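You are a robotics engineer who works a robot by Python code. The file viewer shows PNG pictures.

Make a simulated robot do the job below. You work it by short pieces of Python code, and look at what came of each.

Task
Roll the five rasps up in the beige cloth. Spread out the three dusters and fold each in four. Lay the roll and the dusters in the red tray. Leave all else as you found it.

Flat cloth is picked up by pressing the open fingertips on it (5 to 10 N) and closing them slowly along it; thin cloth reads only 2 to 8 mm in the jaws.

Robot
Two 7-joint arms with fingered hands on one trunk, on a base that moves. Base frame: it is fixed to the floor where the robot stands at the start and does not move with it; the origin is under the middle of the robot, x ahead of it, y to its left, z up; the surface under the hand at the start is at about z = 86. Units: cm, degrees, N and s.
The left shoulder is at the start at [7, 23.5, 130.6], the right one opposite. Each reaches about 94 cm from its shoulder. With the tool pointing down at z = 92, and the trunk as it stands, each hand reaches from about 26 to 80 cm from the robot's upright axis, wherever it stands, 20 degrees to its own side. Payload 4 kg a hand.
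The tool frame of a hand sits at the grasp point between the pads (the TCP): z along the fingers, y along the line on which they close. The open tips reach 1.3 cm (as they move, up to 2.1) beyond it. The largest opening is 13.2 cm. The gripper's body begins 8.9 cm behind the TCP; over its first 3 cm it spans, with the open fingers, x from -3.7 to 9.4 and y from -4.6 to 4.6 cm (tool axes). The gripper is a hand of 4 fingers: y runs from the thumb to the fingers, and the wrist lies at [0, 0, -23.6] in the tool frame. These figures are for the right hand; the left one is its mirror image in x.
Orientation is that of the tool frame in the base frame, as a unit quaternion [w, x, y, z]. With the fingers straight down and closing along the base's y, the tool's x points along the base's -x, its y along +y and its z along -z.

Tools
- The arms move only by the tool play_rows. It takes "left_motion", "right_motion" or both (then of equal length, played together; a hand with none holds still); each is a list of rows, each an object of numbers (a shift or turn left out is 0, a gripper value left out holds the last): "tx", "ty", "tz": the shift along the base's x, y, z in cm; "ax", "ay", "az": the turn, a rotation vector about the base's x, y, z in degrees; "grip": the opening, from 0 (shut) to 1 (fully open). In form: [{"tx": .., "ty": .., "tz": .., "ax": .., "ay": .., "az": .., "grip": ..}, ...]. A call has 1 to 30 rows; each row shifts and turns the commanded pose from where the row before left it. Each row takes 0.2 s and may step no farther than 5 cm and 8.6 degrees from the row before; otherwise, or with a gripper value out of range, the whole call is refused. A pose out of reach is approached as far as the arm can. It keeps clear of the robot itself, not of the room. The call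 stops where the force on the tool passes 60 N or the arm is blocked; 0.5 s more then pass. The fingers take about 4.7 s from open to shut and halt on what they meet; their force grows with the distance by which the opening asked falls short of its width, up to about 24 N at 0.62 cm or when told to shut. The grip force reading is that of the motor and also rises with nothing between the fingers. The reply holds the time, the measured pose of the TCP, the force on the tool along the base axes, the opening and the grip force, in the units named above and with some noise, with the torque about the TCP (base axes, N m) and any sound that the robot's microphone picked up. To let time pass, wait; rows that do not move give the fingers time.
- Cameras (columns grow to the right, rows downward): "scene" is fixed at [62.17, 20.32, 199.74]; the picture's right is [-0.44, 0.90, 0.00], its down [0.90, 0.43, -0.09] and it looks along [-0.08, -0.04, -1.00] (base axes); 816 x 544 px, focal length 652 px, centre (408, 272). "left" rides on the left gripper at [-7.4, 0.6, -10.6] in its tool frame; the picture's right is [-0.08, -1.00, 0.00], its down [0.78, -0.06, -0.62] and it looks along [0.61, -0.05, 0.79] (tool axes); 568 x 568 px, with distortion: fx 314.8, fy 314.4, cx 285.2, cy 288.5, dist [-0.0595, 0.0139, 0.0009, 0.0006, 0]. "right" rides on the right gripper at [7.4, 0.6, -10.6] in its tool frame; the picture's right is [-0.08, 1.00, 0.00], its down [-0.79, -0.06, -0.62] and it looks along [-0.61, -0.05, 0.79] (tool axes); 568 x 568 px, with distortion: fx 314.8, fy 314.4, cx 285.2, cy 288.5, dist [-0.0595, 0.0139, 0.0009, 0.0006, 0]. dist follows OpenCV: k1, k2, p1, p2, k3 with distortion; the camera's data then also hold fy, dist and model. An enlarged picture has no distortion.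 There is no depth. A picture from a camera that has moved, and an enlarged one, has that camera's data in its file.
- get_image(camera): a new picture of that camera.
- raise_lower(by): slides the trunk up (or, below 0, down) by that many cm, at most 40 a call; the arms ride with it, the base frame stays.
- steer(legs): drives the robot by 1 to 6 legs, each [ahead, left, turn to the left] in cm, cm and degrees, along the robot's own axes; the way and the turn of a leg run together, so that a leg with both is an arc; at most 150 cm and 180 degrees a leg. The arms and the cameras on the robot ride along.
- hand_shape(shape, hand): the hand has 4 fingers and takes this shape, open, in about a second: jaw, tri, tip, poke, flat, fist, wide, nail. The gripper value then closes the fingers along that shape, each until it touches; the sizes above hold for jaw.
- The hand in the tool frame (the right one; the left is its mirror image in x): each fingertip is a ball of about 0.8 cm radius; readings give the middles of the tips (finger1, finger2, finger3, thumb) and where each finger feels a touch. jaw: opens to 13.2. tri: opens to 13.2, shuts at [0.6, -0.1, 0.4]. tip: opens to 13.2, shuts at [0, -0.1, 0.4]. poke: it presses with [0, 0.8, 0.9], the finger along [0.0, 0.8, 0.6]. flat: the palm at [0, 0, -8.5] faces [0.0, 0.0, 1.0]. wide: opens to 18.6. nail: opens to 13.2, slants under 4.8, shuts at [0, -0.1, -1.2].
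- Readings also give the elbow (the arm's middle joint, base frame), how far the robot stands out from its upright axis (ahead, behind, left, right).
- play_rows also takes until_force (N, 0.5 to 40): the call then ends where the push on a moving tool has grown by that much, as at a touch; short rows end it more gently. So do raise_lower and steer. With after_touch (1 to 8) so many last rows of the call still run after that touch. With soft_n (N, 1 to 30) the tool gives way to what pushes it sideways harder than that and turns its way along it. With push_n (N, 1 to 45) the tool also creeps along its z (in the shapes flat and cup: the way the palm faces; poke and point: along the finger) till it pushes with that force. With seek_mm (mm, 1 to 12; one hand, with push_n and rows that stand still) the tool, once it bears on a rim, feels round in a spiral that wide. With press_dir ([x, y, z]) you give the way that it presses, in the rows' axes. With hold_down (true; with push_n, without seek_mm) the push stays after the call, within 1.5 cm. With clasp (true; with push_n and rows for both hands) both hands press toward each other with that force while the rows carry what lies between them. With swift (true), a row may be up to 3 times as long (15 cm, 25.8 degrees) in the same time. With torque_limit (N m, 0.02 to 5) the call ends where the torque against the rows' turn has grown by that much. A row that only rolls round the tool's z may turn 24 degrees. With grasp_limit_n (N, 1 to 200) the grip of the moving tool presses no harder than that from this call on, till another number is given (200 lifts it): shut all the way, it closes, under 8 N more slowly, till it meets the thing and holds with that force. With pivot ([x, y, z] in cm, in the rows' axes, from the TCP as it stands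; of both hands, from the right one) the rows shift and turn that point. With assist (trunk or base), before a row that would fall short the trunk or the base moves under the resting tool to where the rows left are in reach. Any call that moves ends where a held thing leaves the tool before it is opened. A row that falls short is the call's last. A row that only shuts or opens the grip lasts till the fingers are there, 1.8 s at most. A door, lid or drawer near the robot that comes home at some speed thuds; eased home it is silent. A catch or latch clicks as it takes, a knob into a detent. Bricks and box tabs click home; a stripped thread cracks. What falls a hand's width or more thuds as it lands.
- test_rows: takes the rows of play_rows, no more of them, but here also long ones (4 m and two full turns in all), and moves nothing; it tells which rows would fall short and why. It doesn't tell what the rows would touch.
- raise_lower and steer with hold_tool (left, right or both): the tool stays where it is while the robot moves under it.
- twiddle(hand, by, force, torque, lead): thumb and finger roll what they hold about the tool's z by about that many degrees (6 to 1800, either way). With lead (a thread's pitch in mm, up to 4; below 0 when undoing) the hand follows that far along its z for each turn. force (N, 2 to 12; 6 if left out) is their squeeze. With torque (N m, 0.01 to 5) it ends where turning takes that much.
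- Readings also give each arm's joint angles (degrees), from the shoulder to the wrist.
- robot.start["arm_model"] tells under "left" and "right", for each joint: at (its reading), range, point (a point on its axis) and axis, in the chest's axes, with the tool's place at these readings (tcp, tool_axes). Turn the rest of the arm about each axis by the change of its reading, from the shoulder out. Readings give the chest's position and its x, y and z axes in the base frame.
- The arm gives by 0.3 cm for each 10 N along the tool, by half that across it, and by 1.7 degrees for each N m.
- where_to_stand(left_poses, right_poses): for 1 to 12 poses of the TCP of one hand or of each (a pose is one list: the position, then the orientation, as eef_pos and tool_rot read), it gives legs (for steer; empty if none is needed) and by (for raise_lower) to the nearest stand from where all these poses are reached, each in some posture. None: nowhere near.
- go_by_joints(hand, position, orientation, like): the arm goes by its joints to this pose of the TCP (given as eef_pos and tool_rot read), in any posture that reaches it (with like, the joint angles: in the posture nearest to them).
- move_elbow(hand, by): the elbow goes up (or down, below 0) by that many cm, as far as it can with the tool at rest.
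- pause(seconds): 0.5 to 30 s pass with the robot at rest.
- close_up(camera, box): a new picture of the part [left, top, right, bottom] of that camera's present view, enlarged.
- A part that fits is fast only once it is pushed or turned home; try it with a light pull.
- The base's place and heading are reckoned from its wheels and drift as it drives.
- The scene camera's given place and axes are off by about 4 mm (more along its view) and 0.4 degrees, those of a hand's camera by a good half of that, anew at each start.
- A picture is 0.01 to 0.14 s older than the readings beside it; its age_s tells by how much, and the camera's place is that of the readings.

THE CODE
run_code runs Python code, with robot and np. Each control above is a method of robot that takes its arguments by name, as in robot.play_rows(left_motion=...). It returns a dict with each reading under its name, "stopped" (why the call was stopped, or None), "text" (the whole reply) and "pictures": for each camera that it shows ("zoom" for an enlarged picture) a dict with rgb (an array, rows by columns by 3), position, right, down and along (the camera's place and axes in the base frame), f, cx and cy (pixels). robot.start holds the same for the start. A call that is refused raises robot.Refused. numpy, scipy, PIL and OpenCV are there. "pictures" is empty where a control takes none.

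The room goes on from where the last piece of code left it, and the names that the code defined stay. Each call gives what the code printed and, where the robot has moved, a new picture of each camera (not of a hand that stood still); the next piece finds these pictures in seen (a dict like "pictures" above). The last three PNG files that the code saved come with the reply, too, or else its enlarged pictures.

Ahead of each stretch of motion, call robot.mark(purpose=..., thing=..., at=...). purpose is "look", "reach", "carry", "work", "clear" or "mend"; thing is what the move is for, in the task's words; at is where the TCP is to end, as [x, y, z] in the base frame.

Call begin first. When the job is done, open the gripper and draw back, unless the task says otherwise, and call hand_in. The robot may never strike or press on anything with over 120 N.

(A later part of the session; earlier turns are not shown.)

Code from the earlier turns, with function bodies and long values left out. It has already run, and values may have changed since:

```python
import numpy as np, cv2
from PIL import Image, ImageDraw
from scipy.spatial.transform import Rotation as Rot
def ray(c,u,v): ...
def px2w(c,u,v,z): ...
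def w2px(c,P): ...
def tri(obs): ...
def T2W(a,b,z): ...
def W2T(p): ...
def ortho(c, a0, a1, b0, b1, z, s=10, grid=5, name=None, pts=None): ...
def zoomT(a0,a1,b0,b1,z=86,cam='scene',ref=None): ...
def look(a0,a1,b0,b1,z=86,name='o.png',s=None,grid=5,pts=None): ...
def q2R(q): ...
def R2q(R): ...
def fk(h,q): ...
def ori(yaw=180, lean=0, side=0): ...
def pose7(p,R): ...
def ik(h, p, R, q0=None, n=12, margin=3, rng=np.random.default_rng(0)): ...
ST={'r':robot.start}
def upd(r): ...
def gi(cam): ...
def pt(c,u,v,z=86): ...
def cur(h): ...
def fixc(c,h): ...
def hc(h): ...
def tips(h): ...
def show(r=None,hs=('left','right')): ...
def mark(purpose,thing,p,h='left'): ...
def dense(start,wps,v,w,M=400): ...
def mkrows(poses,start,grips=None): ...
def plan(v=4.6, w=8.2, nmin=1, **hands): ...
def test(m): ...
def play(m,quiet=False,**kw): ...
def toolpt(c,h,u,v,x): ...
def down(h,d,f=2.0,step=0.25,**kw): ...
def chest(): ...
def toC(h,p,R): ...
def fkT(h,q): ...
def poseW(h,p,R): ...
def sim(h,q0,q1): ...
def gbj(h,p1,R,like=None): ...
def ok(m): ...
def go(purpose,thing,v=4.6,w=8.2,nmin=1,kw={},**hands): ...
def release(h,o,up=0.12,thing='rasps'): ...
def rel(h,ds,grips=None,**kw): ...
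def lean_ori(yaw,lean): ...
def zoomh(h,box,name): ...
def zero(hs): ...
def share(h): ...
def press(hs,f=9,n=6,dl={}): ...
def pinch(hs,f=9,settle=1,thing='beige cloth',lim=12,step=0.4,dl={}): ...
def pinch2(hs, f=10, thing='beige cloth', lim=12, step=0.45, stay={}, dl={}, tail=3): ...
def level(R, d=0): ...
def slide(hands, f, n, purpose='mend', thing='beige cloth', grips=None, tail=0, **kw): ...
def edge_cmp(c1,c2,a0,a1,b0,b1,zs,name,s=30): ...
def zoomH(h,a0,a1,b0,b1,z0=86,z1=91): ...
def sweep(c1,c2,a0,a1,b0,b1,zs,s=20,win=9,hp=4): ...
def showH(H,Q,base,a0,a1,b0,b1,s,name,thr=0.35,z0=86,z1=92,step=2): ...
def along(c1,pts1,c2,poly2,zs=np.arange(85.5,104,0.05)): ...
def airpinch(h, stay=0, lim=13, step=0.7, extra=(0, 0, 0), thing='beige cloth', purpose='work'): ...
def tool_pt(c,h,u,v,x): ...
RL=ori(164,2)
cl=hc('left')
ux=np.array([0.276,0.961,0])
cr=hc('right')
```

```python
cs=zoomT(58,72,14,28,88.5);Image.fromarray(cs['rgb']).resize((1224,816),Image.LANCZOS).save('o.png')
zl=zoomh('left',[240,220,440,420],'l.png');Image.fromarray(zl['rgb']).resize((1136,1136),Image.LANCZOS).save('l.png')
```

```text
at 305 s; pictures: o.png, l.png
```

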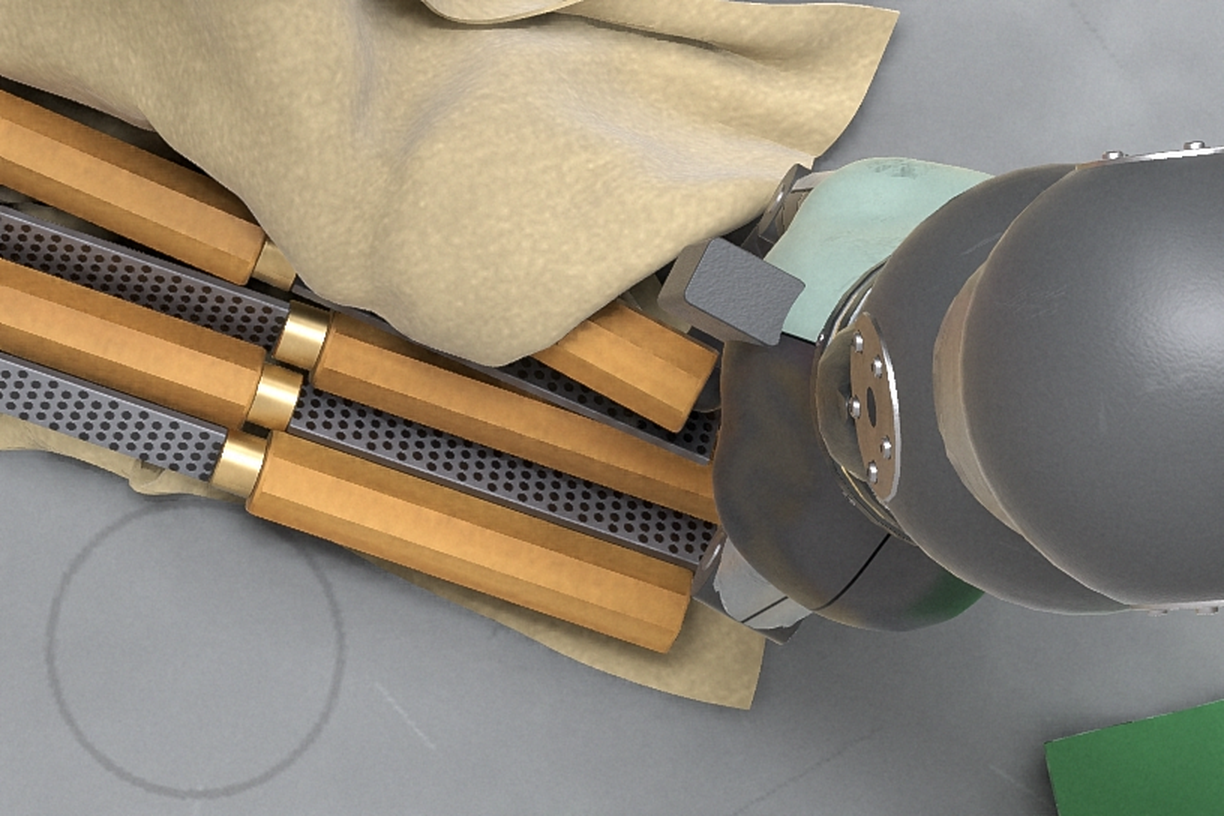

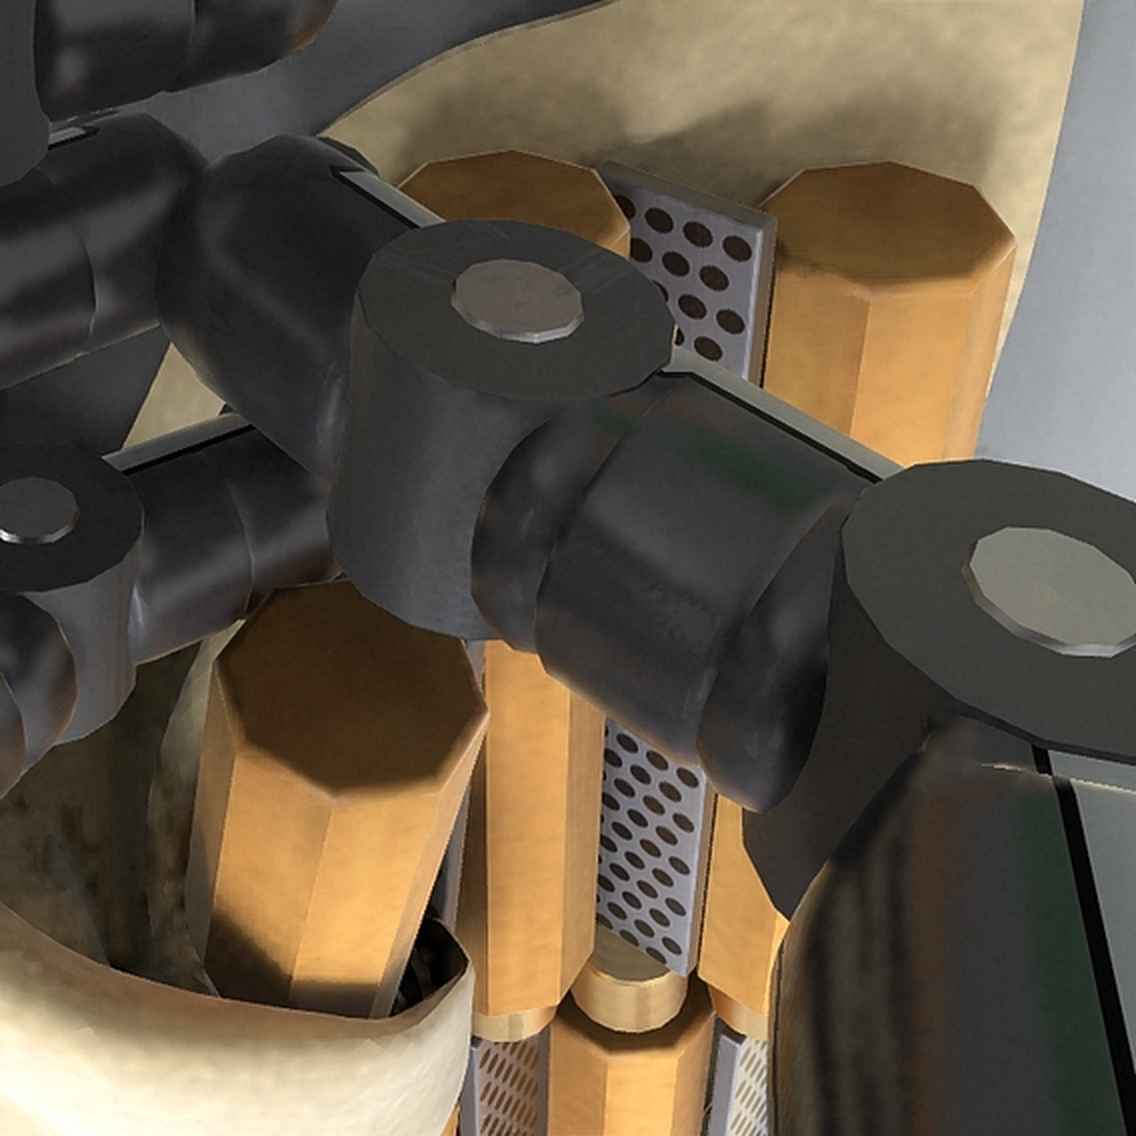

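```python
def T3(obs):
    p,e=tri(obs);return np.round(W2T(p),2),e
s=1/1.5
print('B butt centre',T3([(cs,698*s,390*s),(zl,350/2,690/2)]))
print('B top vertex',T3([(cs,703*s,383*s),(zl,335/2,797/2)]))
print('B far vertex',T3([(cs,678*s,433*s),(zl,487/2,712/2)]))
print('A butt centre',T3([(cs,683*s,610*s),(zl,888/2,228/2)]))
print('A ferrule',T3([(cs,238*s,463*s),(zl,750/2,1020/2)]))
print('D ferrule',T3([(cs,302*s,335*s),(zl,510/2,1020/2)]))
for z in [88.5,89,89.5,90]: print(z,W2T(px2w(zl,350/2,690/2,z)),W2T(px2w(zl,300/2,960/2,z)),W2T(px2w(cs,560*s,325*s,z)))
```

```text
B butt centre (array([64.28, 22.39, 90.11]), [0.04, 0.04])
B top vertex (array([64.11, 22.32, 91.01]), [0.03, 0.03])
B far vertex (array([65.25, 22.13, 90.29]), [0.02, 0.02])
A butt centre (array([69.05, 23.5 , 87.19]), [0.05, 0.05])
A ferrule (array([67.78, 13.2 , 87.66]), [0.14, 0.14])
D ferrule (array([64.92, 14.01, 87.74]), [0.03, 0.03])
88.5 [64.15 20.62 88.5 ] [63.02 16.82 88.5 ] [63.48 19.42 88.5 ]
89 [64.21 21.17 89.  ] [63.12 17.56 89.  ] [63.49 19.35 89.  ]
89.5 [64.26 21.72 89.5 ] [63.23 18.29 89.5 ] [63.5  19.29 89.5 ]
90 [64.31 22.27 90.  ] [63.33 19.02 90.  ] [63.5  19.22 90.  ]
at 305 s; pictures: none, as the robot has not moved
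```

```python
def axis_ori(head,pitch):
    # jaw across a rod that heads 'head' degrees from +b toward +a and rises by 'pitch' toward its butt
    R=ori(180-head);return Rot.from_rotvec(R[:,1]*np.radians(-pitch)).as_matrix()@R
RB=axis_ori(16.5,10.6);print(RB)
ub=np.array([np.sin(np.radians(16.5))*np.cos(np.radians(10.6)),np.cos(np.radians(16.5))*np.cos(np.radians(10.6)),np.sin(np.radians(10.6))])
butt=np.array([64.28,22.39,90.11])
p=butt+ub*3.7-RB[:,2]*0.4
go('mend','rasp',v=1.0,w=4,left=[((64.5,25.6,88.9),ori(164,1,3),2.7),(p,RB,2.7)])
print(tips('left'))
cs=zoomT(58,72,14,28,88.5);Image.fromarray(cs['rgb']).resize((1224,816),Image.LANCZOS).save('o.png')
zl=zoomh('left',[170,190,420,440],'l.png');Image.fromarray(zl['rgb']).resize((1136,1136),Image.LANCZOS).save('l.png')
```

```text
[[-0.28 -0.96  0.05]
 [-0.94  0.28  0.18]
 [-0.18  0.   -0.98]]
t 306.4 stopped None chest [ 13.13  10.95 129.99]
  left T [65.26 25.8  91.18] y [-0.96  0.29 -0.  ] z [ 0.05  0.17 -0.98] F [-0.48 -0.29 -0.6 ] open 2.72 gf 0.0 q [ 103.   21. -123.  101.  -69.    2.  -30.]
  >> left joints allow a turn about the tool's z of: [150.0, -200.0]
[[63.9  28.61 91.09]
 [63.17 26.57 90.69]
 [62.59 24.33 90.29]
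 [67.43 25.2  90.88]]
at 306 s; pictures: scene, left, o.png, l.png
```

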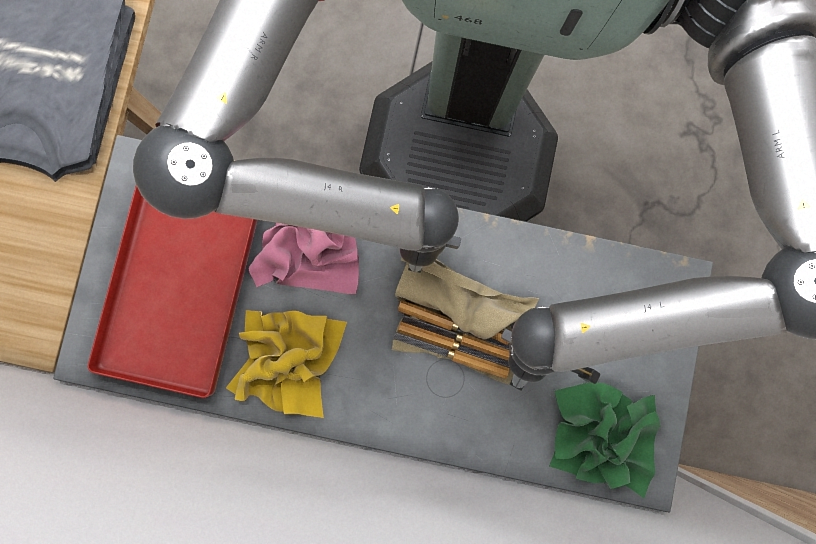

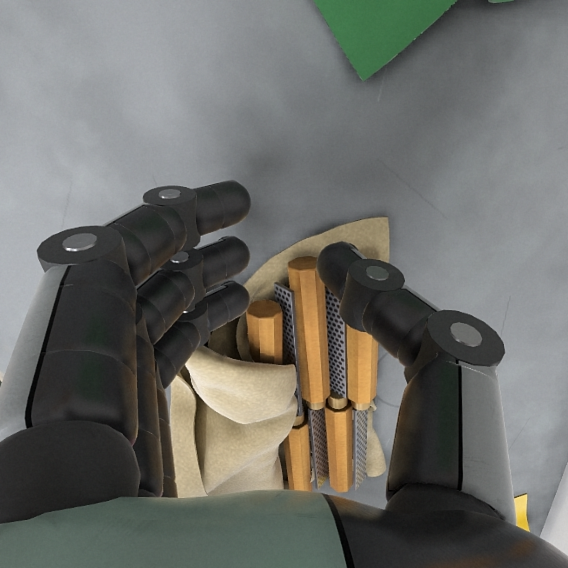

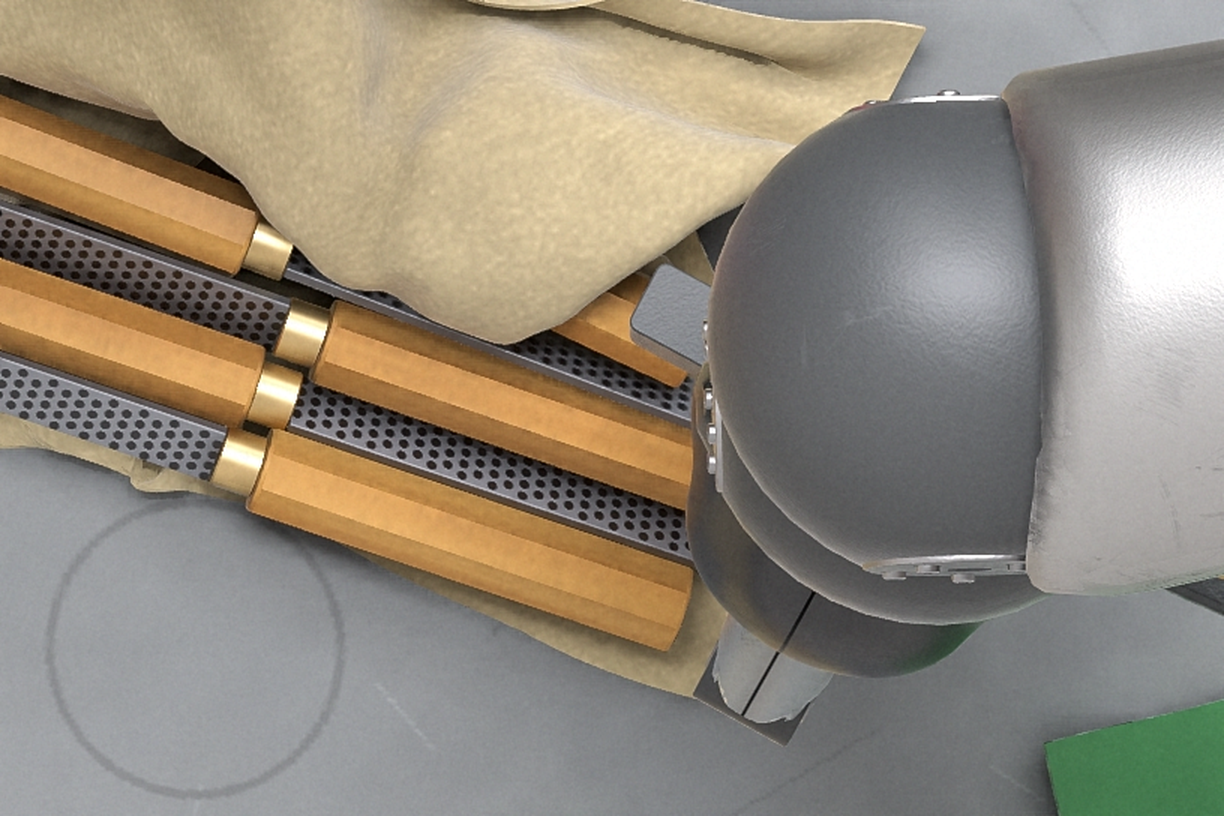

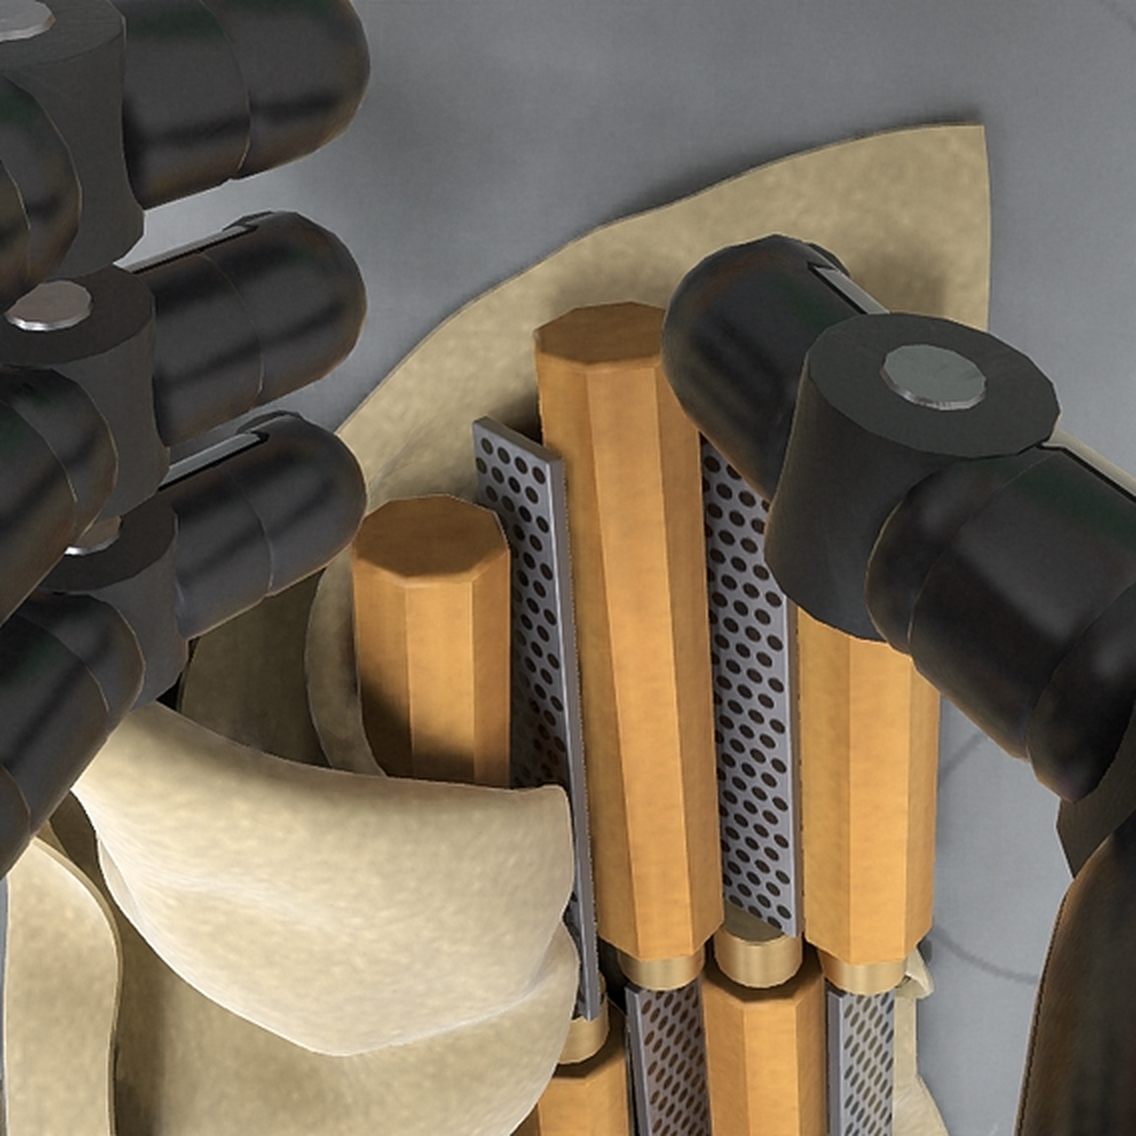

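```python
print('B far vertex',T3([(cs,680*s,387*s),(zl,510/2,550/2)]))
print('C tip top',[W2T(px2w(zl,560/2,462/2,z)) for z in (88,88.5)])
print('C blade root top',T3([(cs,287*s,278*s),(zl,594/2,1015/2)]))
print('cloth fold tip',T3([(cs,510*s,343*s),(zl,567/2,790/2)]))
for z in [87.5,88,88.5]: print(z,W2T(px2w(zl,433/2,540/2,z)),W2T(px2w(zl,610/2,335/2,z)))
c,_=look(48,74,-2,30,z=88,name='o.png')
zr=zoomh('right',[0,150,300,450],'r.png')
```

```text
B far vertex (array([64.3 , 22.24, 88.47]), [0.06, 0.06])
C tip top [array([65.16, 23.03, 88.  ]), array([65.19, 23.3 , 88.5 ])]
C blade root top (array([63.72, 13.42, 87.92]), [0.02, 0.02])
cloth fold tip (array([64.18, 18.42, 88.49]), [0.09, 0.09])
87.5 [63.3  22.02 87.5 ] [66.06 24.32 87.5 ]
88 [63.39 22.31 88.  ] [66.06 24.53 88.  ]
88.5 [63.49 22.6  88.5 ] [66.07 24.75 88.5 ]
at 306 s; pictures: o.png, r.png
```

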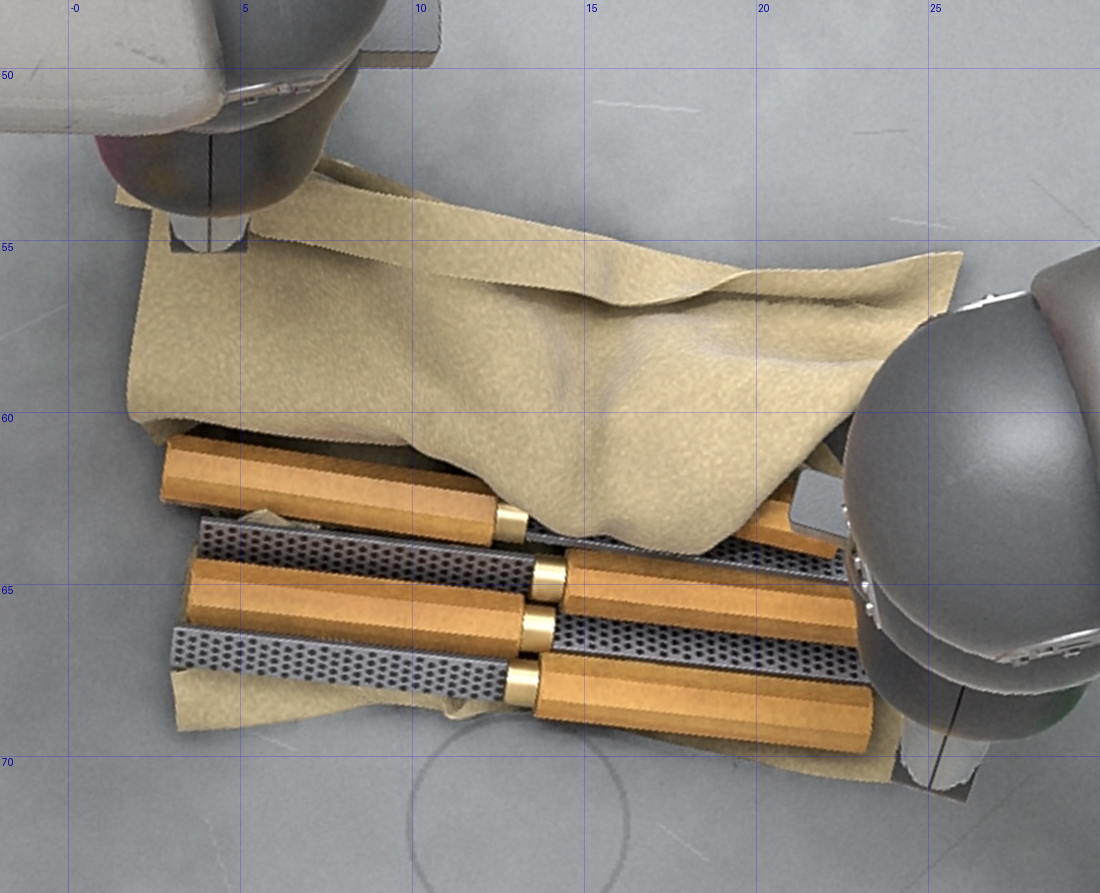

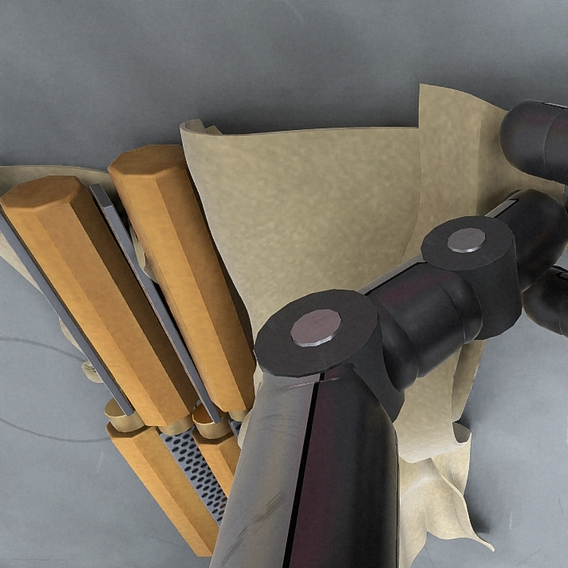

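```python
go('mend','beige cloth',v=1.2,w=4,left=[((66,28,95.5),ori(168),2.7)],right=[((49.5,3.9,93),ori(180)),((46.5,3.5,95.5),ori(180))])
c,_=look(40,76,-4,32,z=88,name='o.png')
cl=hc('left');Image.fromarray(cl['rgb']).resize((1000,1000),Image.LANCZOS).save('l.png')
```

```text
t 308.6 stopped None chest [ 13.11  10.99 130.  ]
  left T [66.06 28.05 95.47] y [-0.98  0.21  0.  ] z [-0.    0.01 -1.  ] F [-0.29 -0.34 -0.2 ] open 2.74 gf 0.0 q [ 107.   32. -120.  102.  -67.   10.  -34.]
  right T [46.47  3.53 95.47] y [-1.  0.  0.] z [-0.  0. -1.] F [ 0.73  0.03 -0.1 ] open 0.0 gf 12.4 q [ 103.   18. -109.  132.  -70.   -0.   22.]
  >> left joints allow a turn about the tool's z of: [140.0, -210.0] | right joints allow a turn about the tool's z of: [150.0, -190.0]
at 309 s; pictures: scene, right, left, o.png, l.png
```

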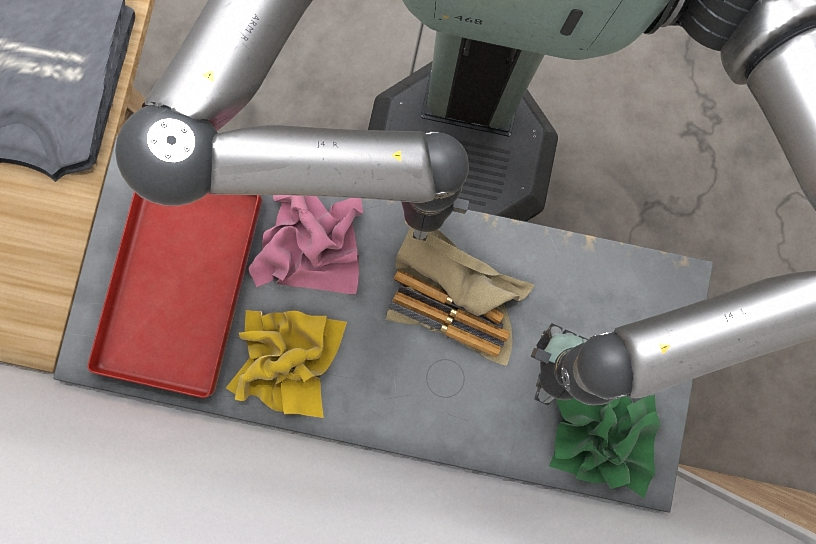

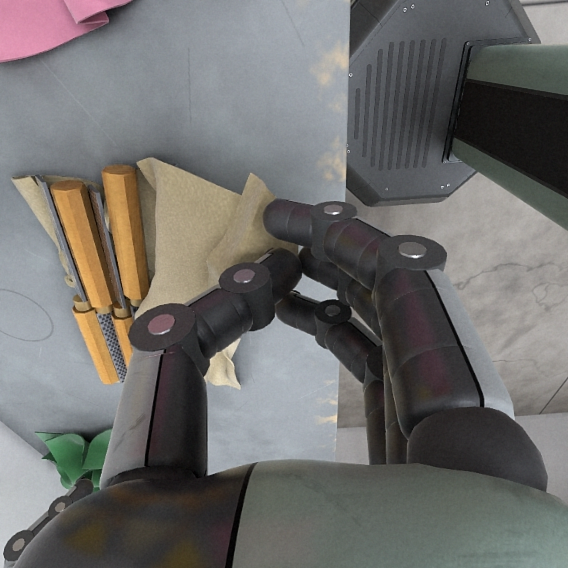

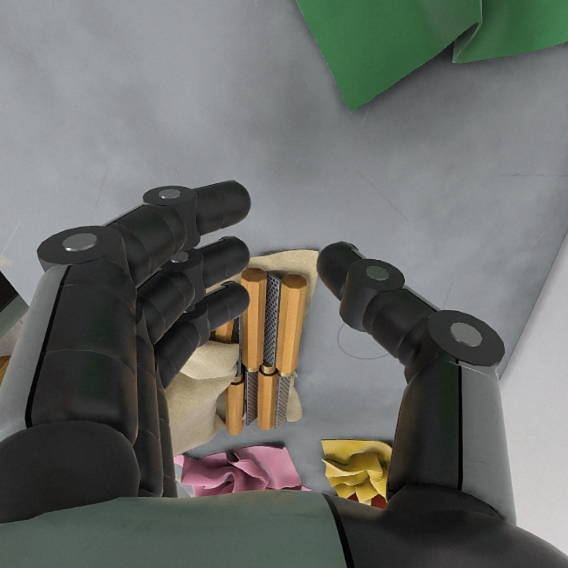

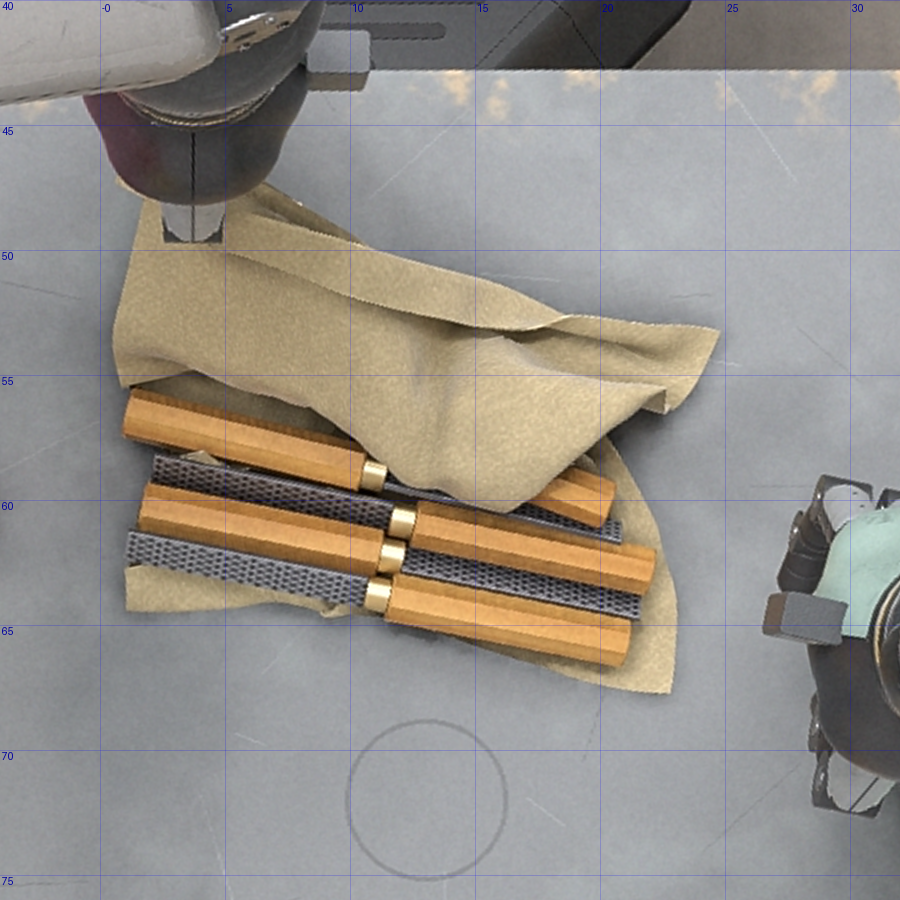

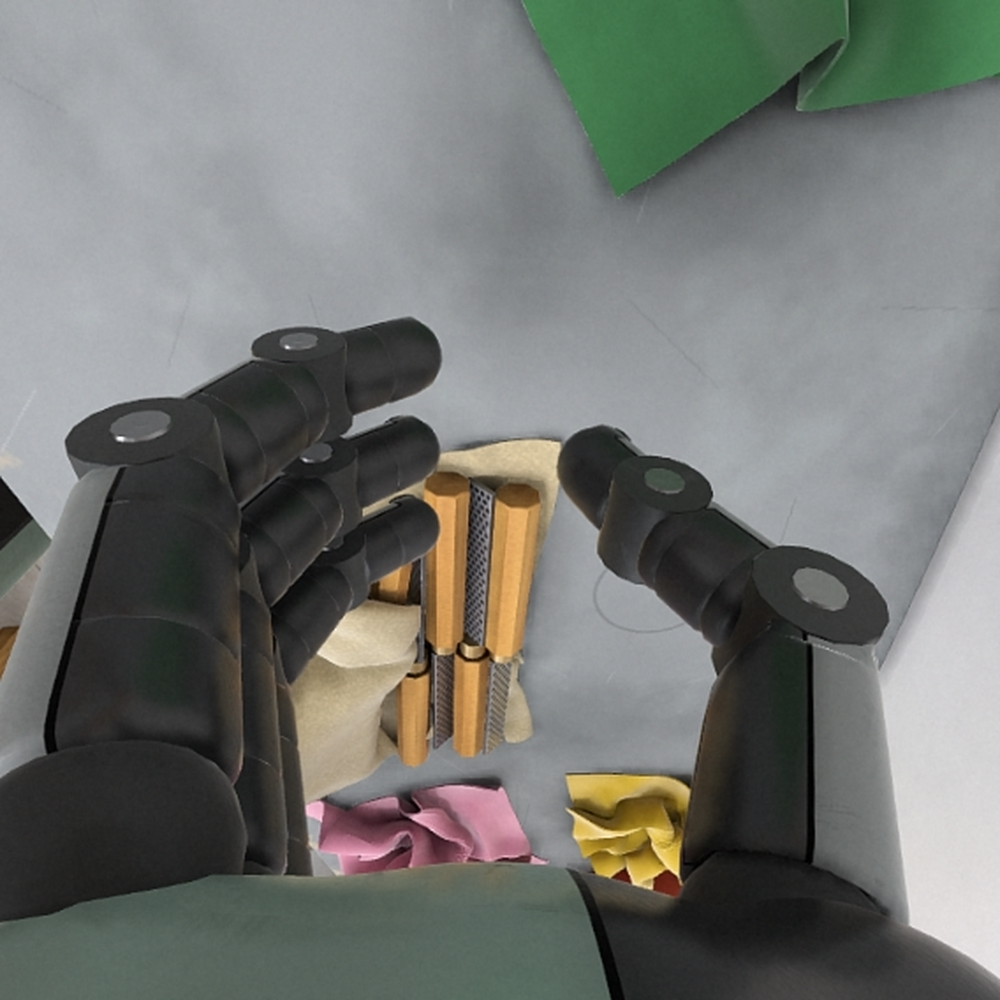

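```python
go('mend','beige cloth',v=1.5,w=4,right=[((51,6,100.5),ori(180)),((56,8.5,105),ori(180)),((58,9,110),ori(180))])
c,_=look(44,80,-6,30,z=88,name='o.png')
cl=hc('left');Image.fromarray(cl['rgb']).resize((1000,1000),Image.LANCZOS).save('l.png')
```

```text
t 313.4 stopped None chest [ 13.12  11.02 130.58]
  right T [ 58.02   8.94 109.98] y [-1.   -0.    0.01] z [-0.01  0.   -1.  ] F [-0.58 -0.27  0.1 ] open 0.0 gf 2.9 q [ 122.   12. -108.  108.  -70.   27.    6.]
  >> right joints allow a turn about the tool's z of: [170.0, -190.0]
at 313 s; pictures: scene, right, o.png, l.png
```

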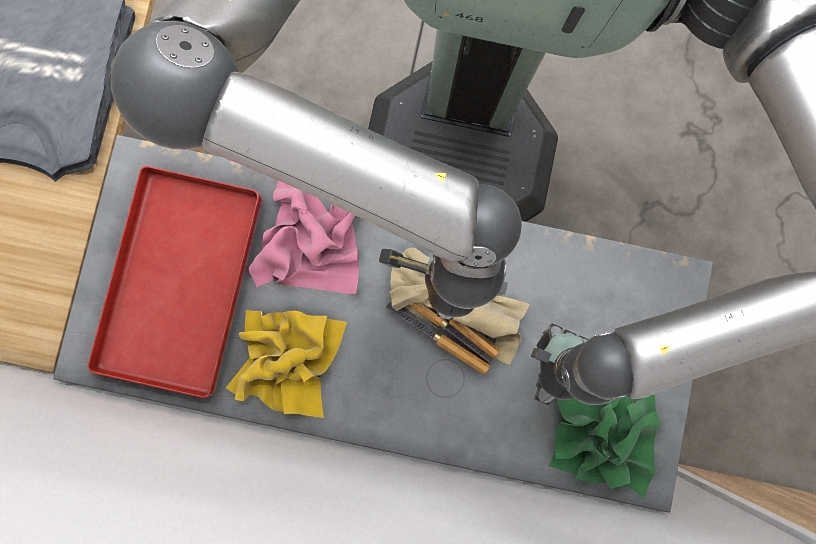

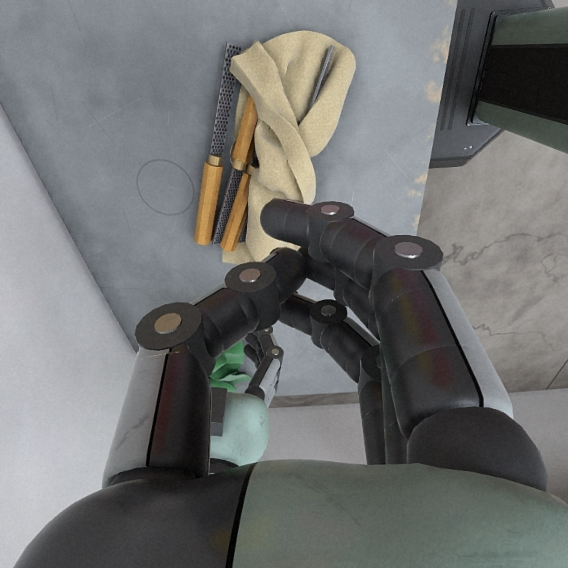

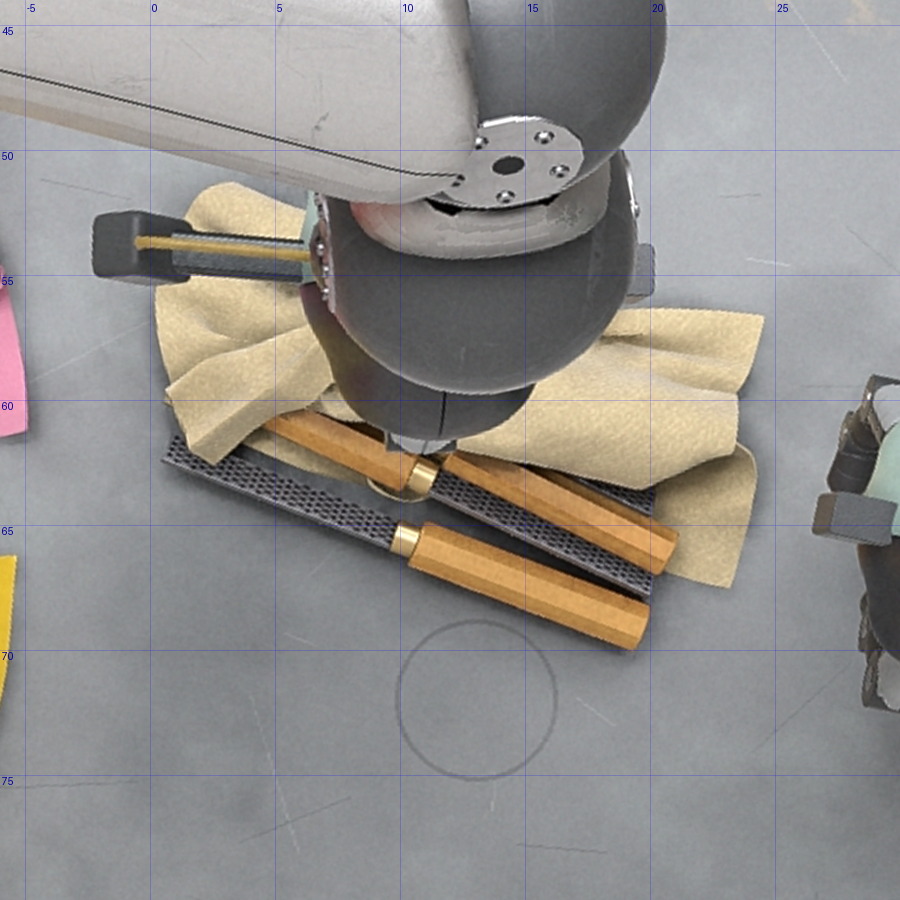

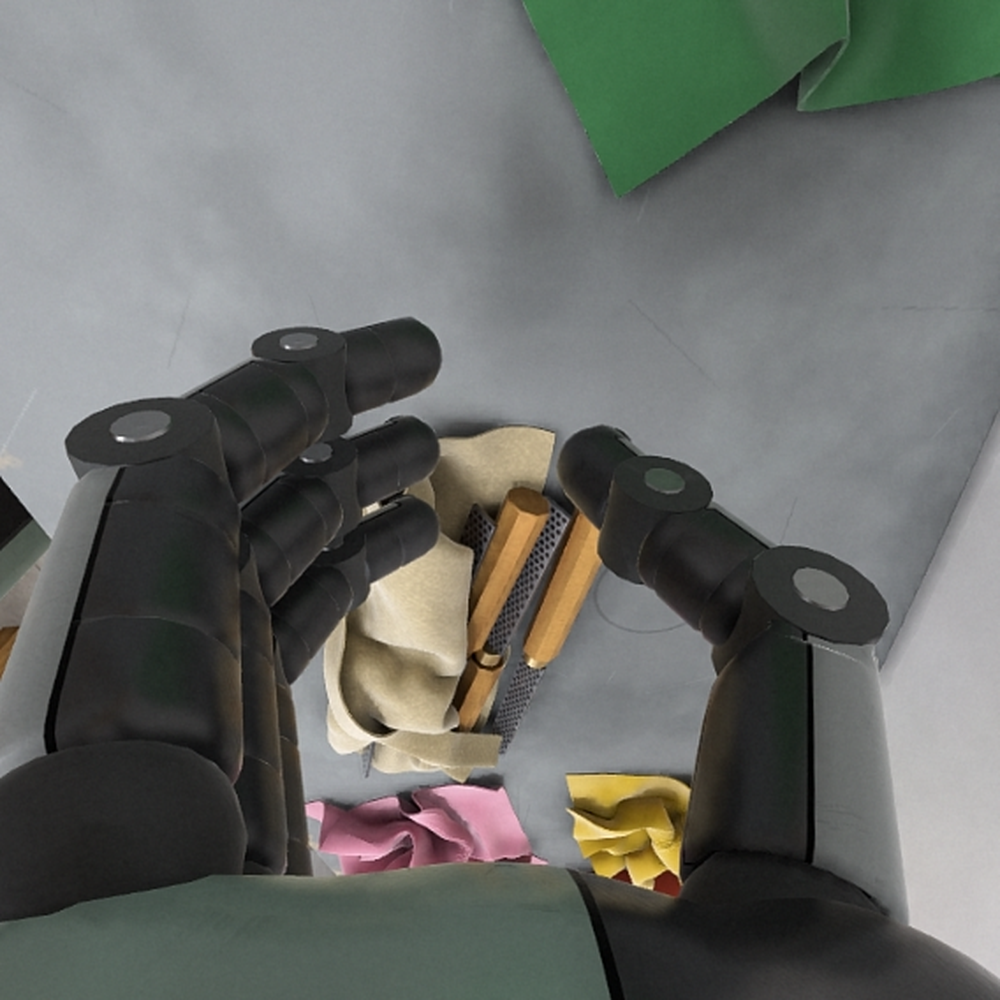

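```python
zr=zoomh('right',[150,10,410,270],'r.png');Image.fromarray(zr['rgb']).resize((1136,1136),Image.LANCZOS).save('r.png')
zl=zoomh('left',[150,230,370,450],'l.png');Image.fromarray(zl['rgb']).resize((1136,1136),Image.LANCZOS).save('l.png')
a=ortho(zr,46,72,-3,22,88,s=40,grid=2,name='o.png')
```

```text
at 313 s; pictures: r.png, l.png, o.png
```

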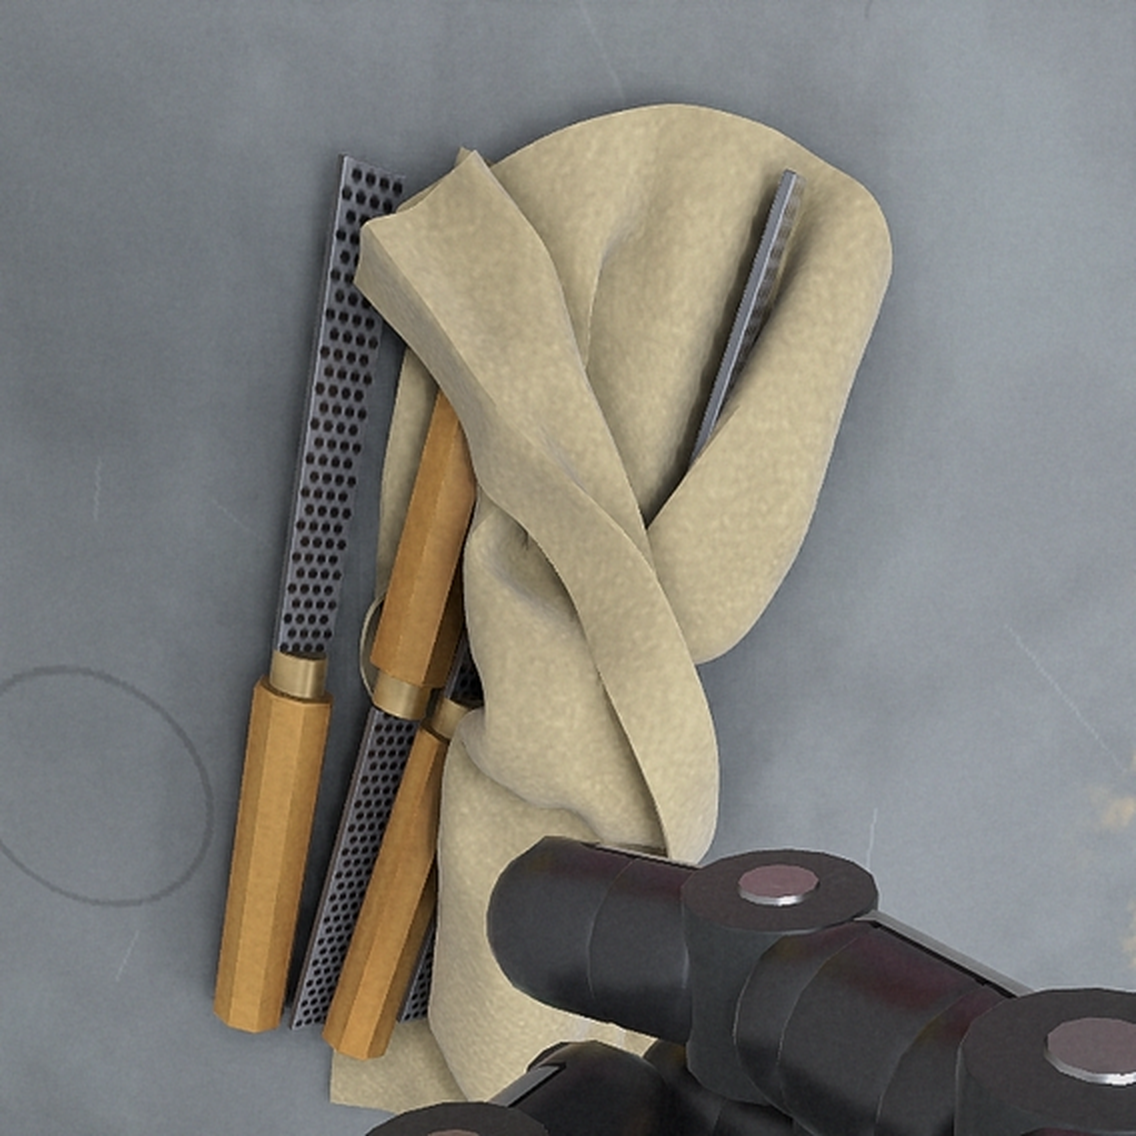

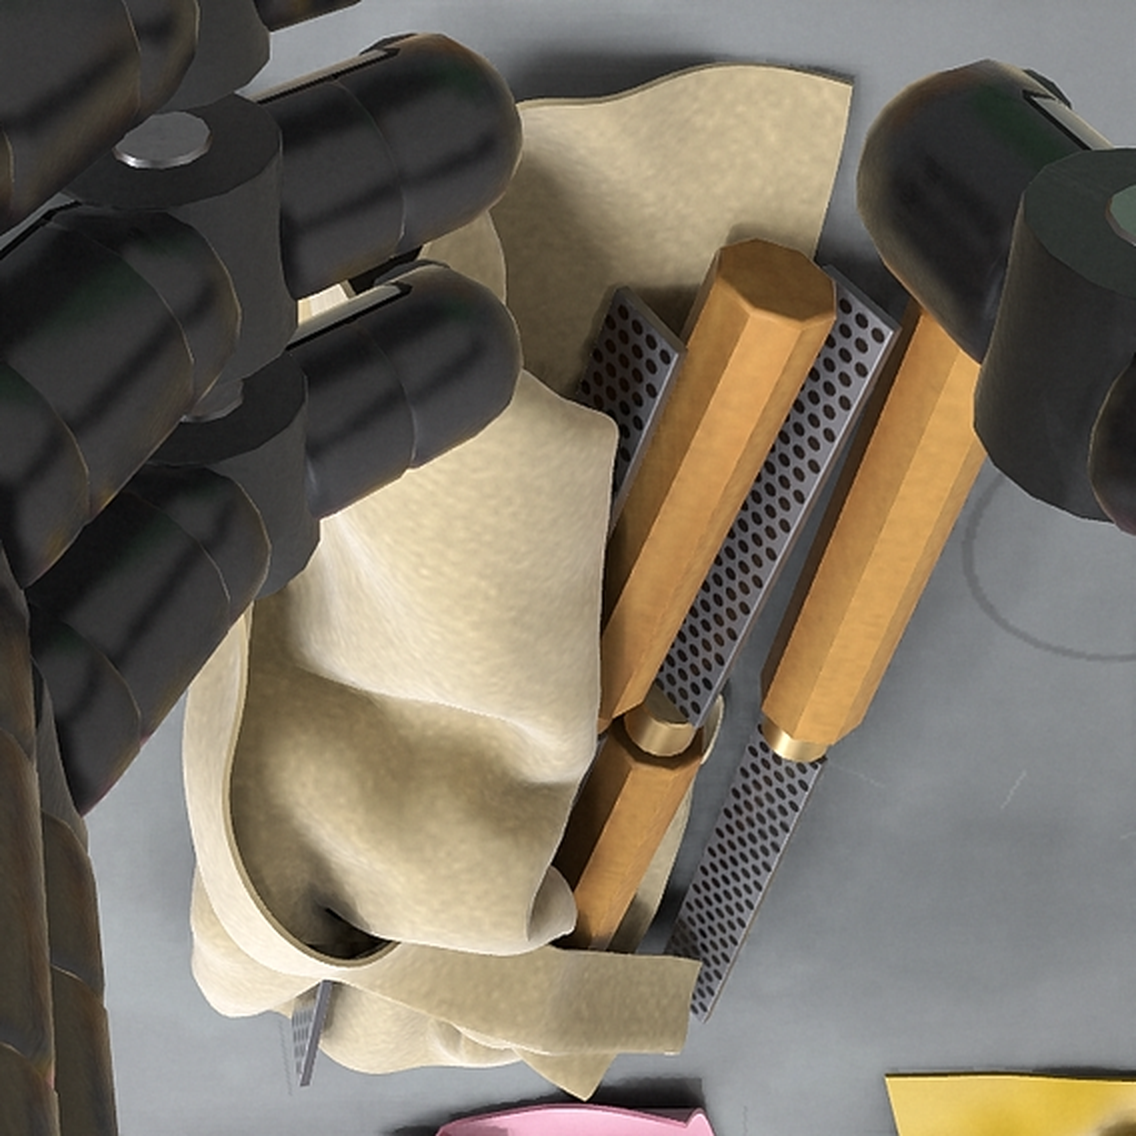

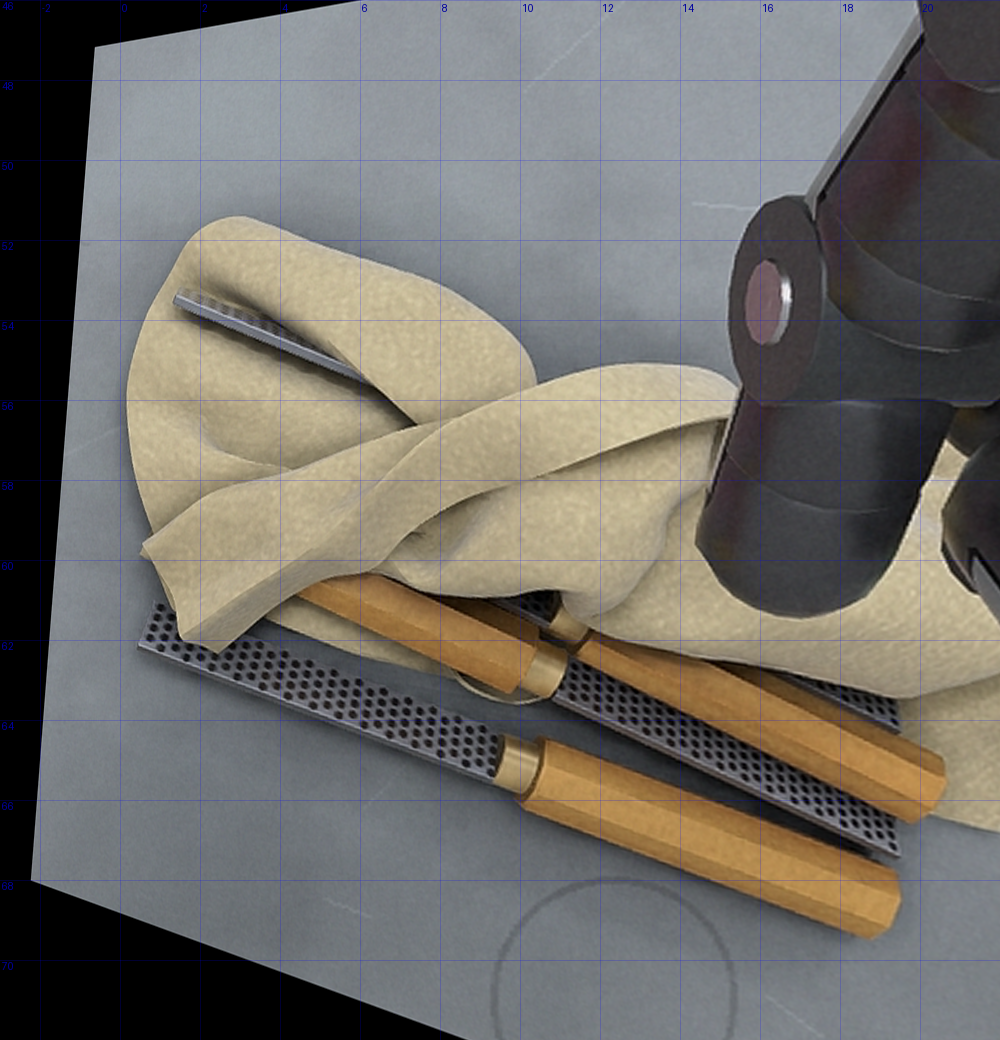

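```python
print('tip top',T3([(zr,790/2,174/2),(zl,306/2,1085/2)]))
along(zr,np.array([(790,174),(765,250),(740,325),(715,400),(697,455)])/2,zl,np.array([(305,1087),(317,1035),(329,983),(340,935)])/2)
print('flap corner',T3([(zr,356/2,280/2),(zl,700/2,962/2)]),T3([(zr,365/2,222/2),(zl,680/2,1053/2)]))
print('near roll');along(zr,np.array([(885,220),(860,370),(810,520),(740,640)])/2,zl,np.array([(235,1015),(195,960),(190,880),(195,850)])/2)
print('A butt',T3([(zr,247/2,1028/2),(hc('left'),0,0)]) if 0 else '')
print('D butt top',T3([(zr,358/2,1058/2),(zl,772/2,322/2)]))
```

```text
tip top (array([53.65,  1.39, 88.85]), [0.07, 0.07])
[395.  87.] [53.59  1.41 88.9 ] 2.7
[382. 125.] [54.11  2.52 89.45] 0.8
[370. 162.] [54.62  3.67 89.6 ] 0.1
[358. 200.] [55.13  4.91 89.5 ] 0.1
[348. 228.] [55.52  5.86 89.5 ] 0.1
flap corner (array([62.53,  2.42, 87.15]), [0.13, 0.13]) (array([61.96,  1.48, 88.68]), [0.14, 0.14])
near roll
[442. 110.] [51.36  2.3  86.85] 0.1
[430. 185.] [51.73  4.9  86.75] 0.1
[405. 260.] [52.81  7.7  87.2 ] 0.1
[370. 320.] [54.79  9.19 91.  ] 0.4
A butt 
D butt top (array([65.94, 20.75, 87.74]), [0.2, 0.2])
at 313 s; pictures: none, as the robot has not moved
```

```python
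RB=ori(337.5,0)
go('mend','rasp',v=3,w=8.2,right=[((56.5,6.5,101),ori(259),1.8),((54.45,4.0,92.0),RB,1.8)])
zero(['right'])
cr=hc('right');Image.fromarray(cr['rgb']).resize((1000,1000),Image.LANCZOS).save('r.png')
a=ortho(cr,48,64,-3,13,88.8,s=50,grid=1,name='o.png',pts=list(tips('right')))
```

```text
t 318.2 stopped None chest [ 13.13  11.01 130.63]
  right T [54.48  3.97 92.02] y [ 0.92 -0.38 -0.01] z [-0.01  0.   -1.  ] F [ 0.27 -0.58  0.8 ] open 1.96 gf 0.0 q [ 115.    8. -133.  117.  -45.    6. -145.]
  >> right joints allow a turn about the tool's z of: [320.0, -30.0]
at 318 s; pictures: scene, right, r.png, o.png
```

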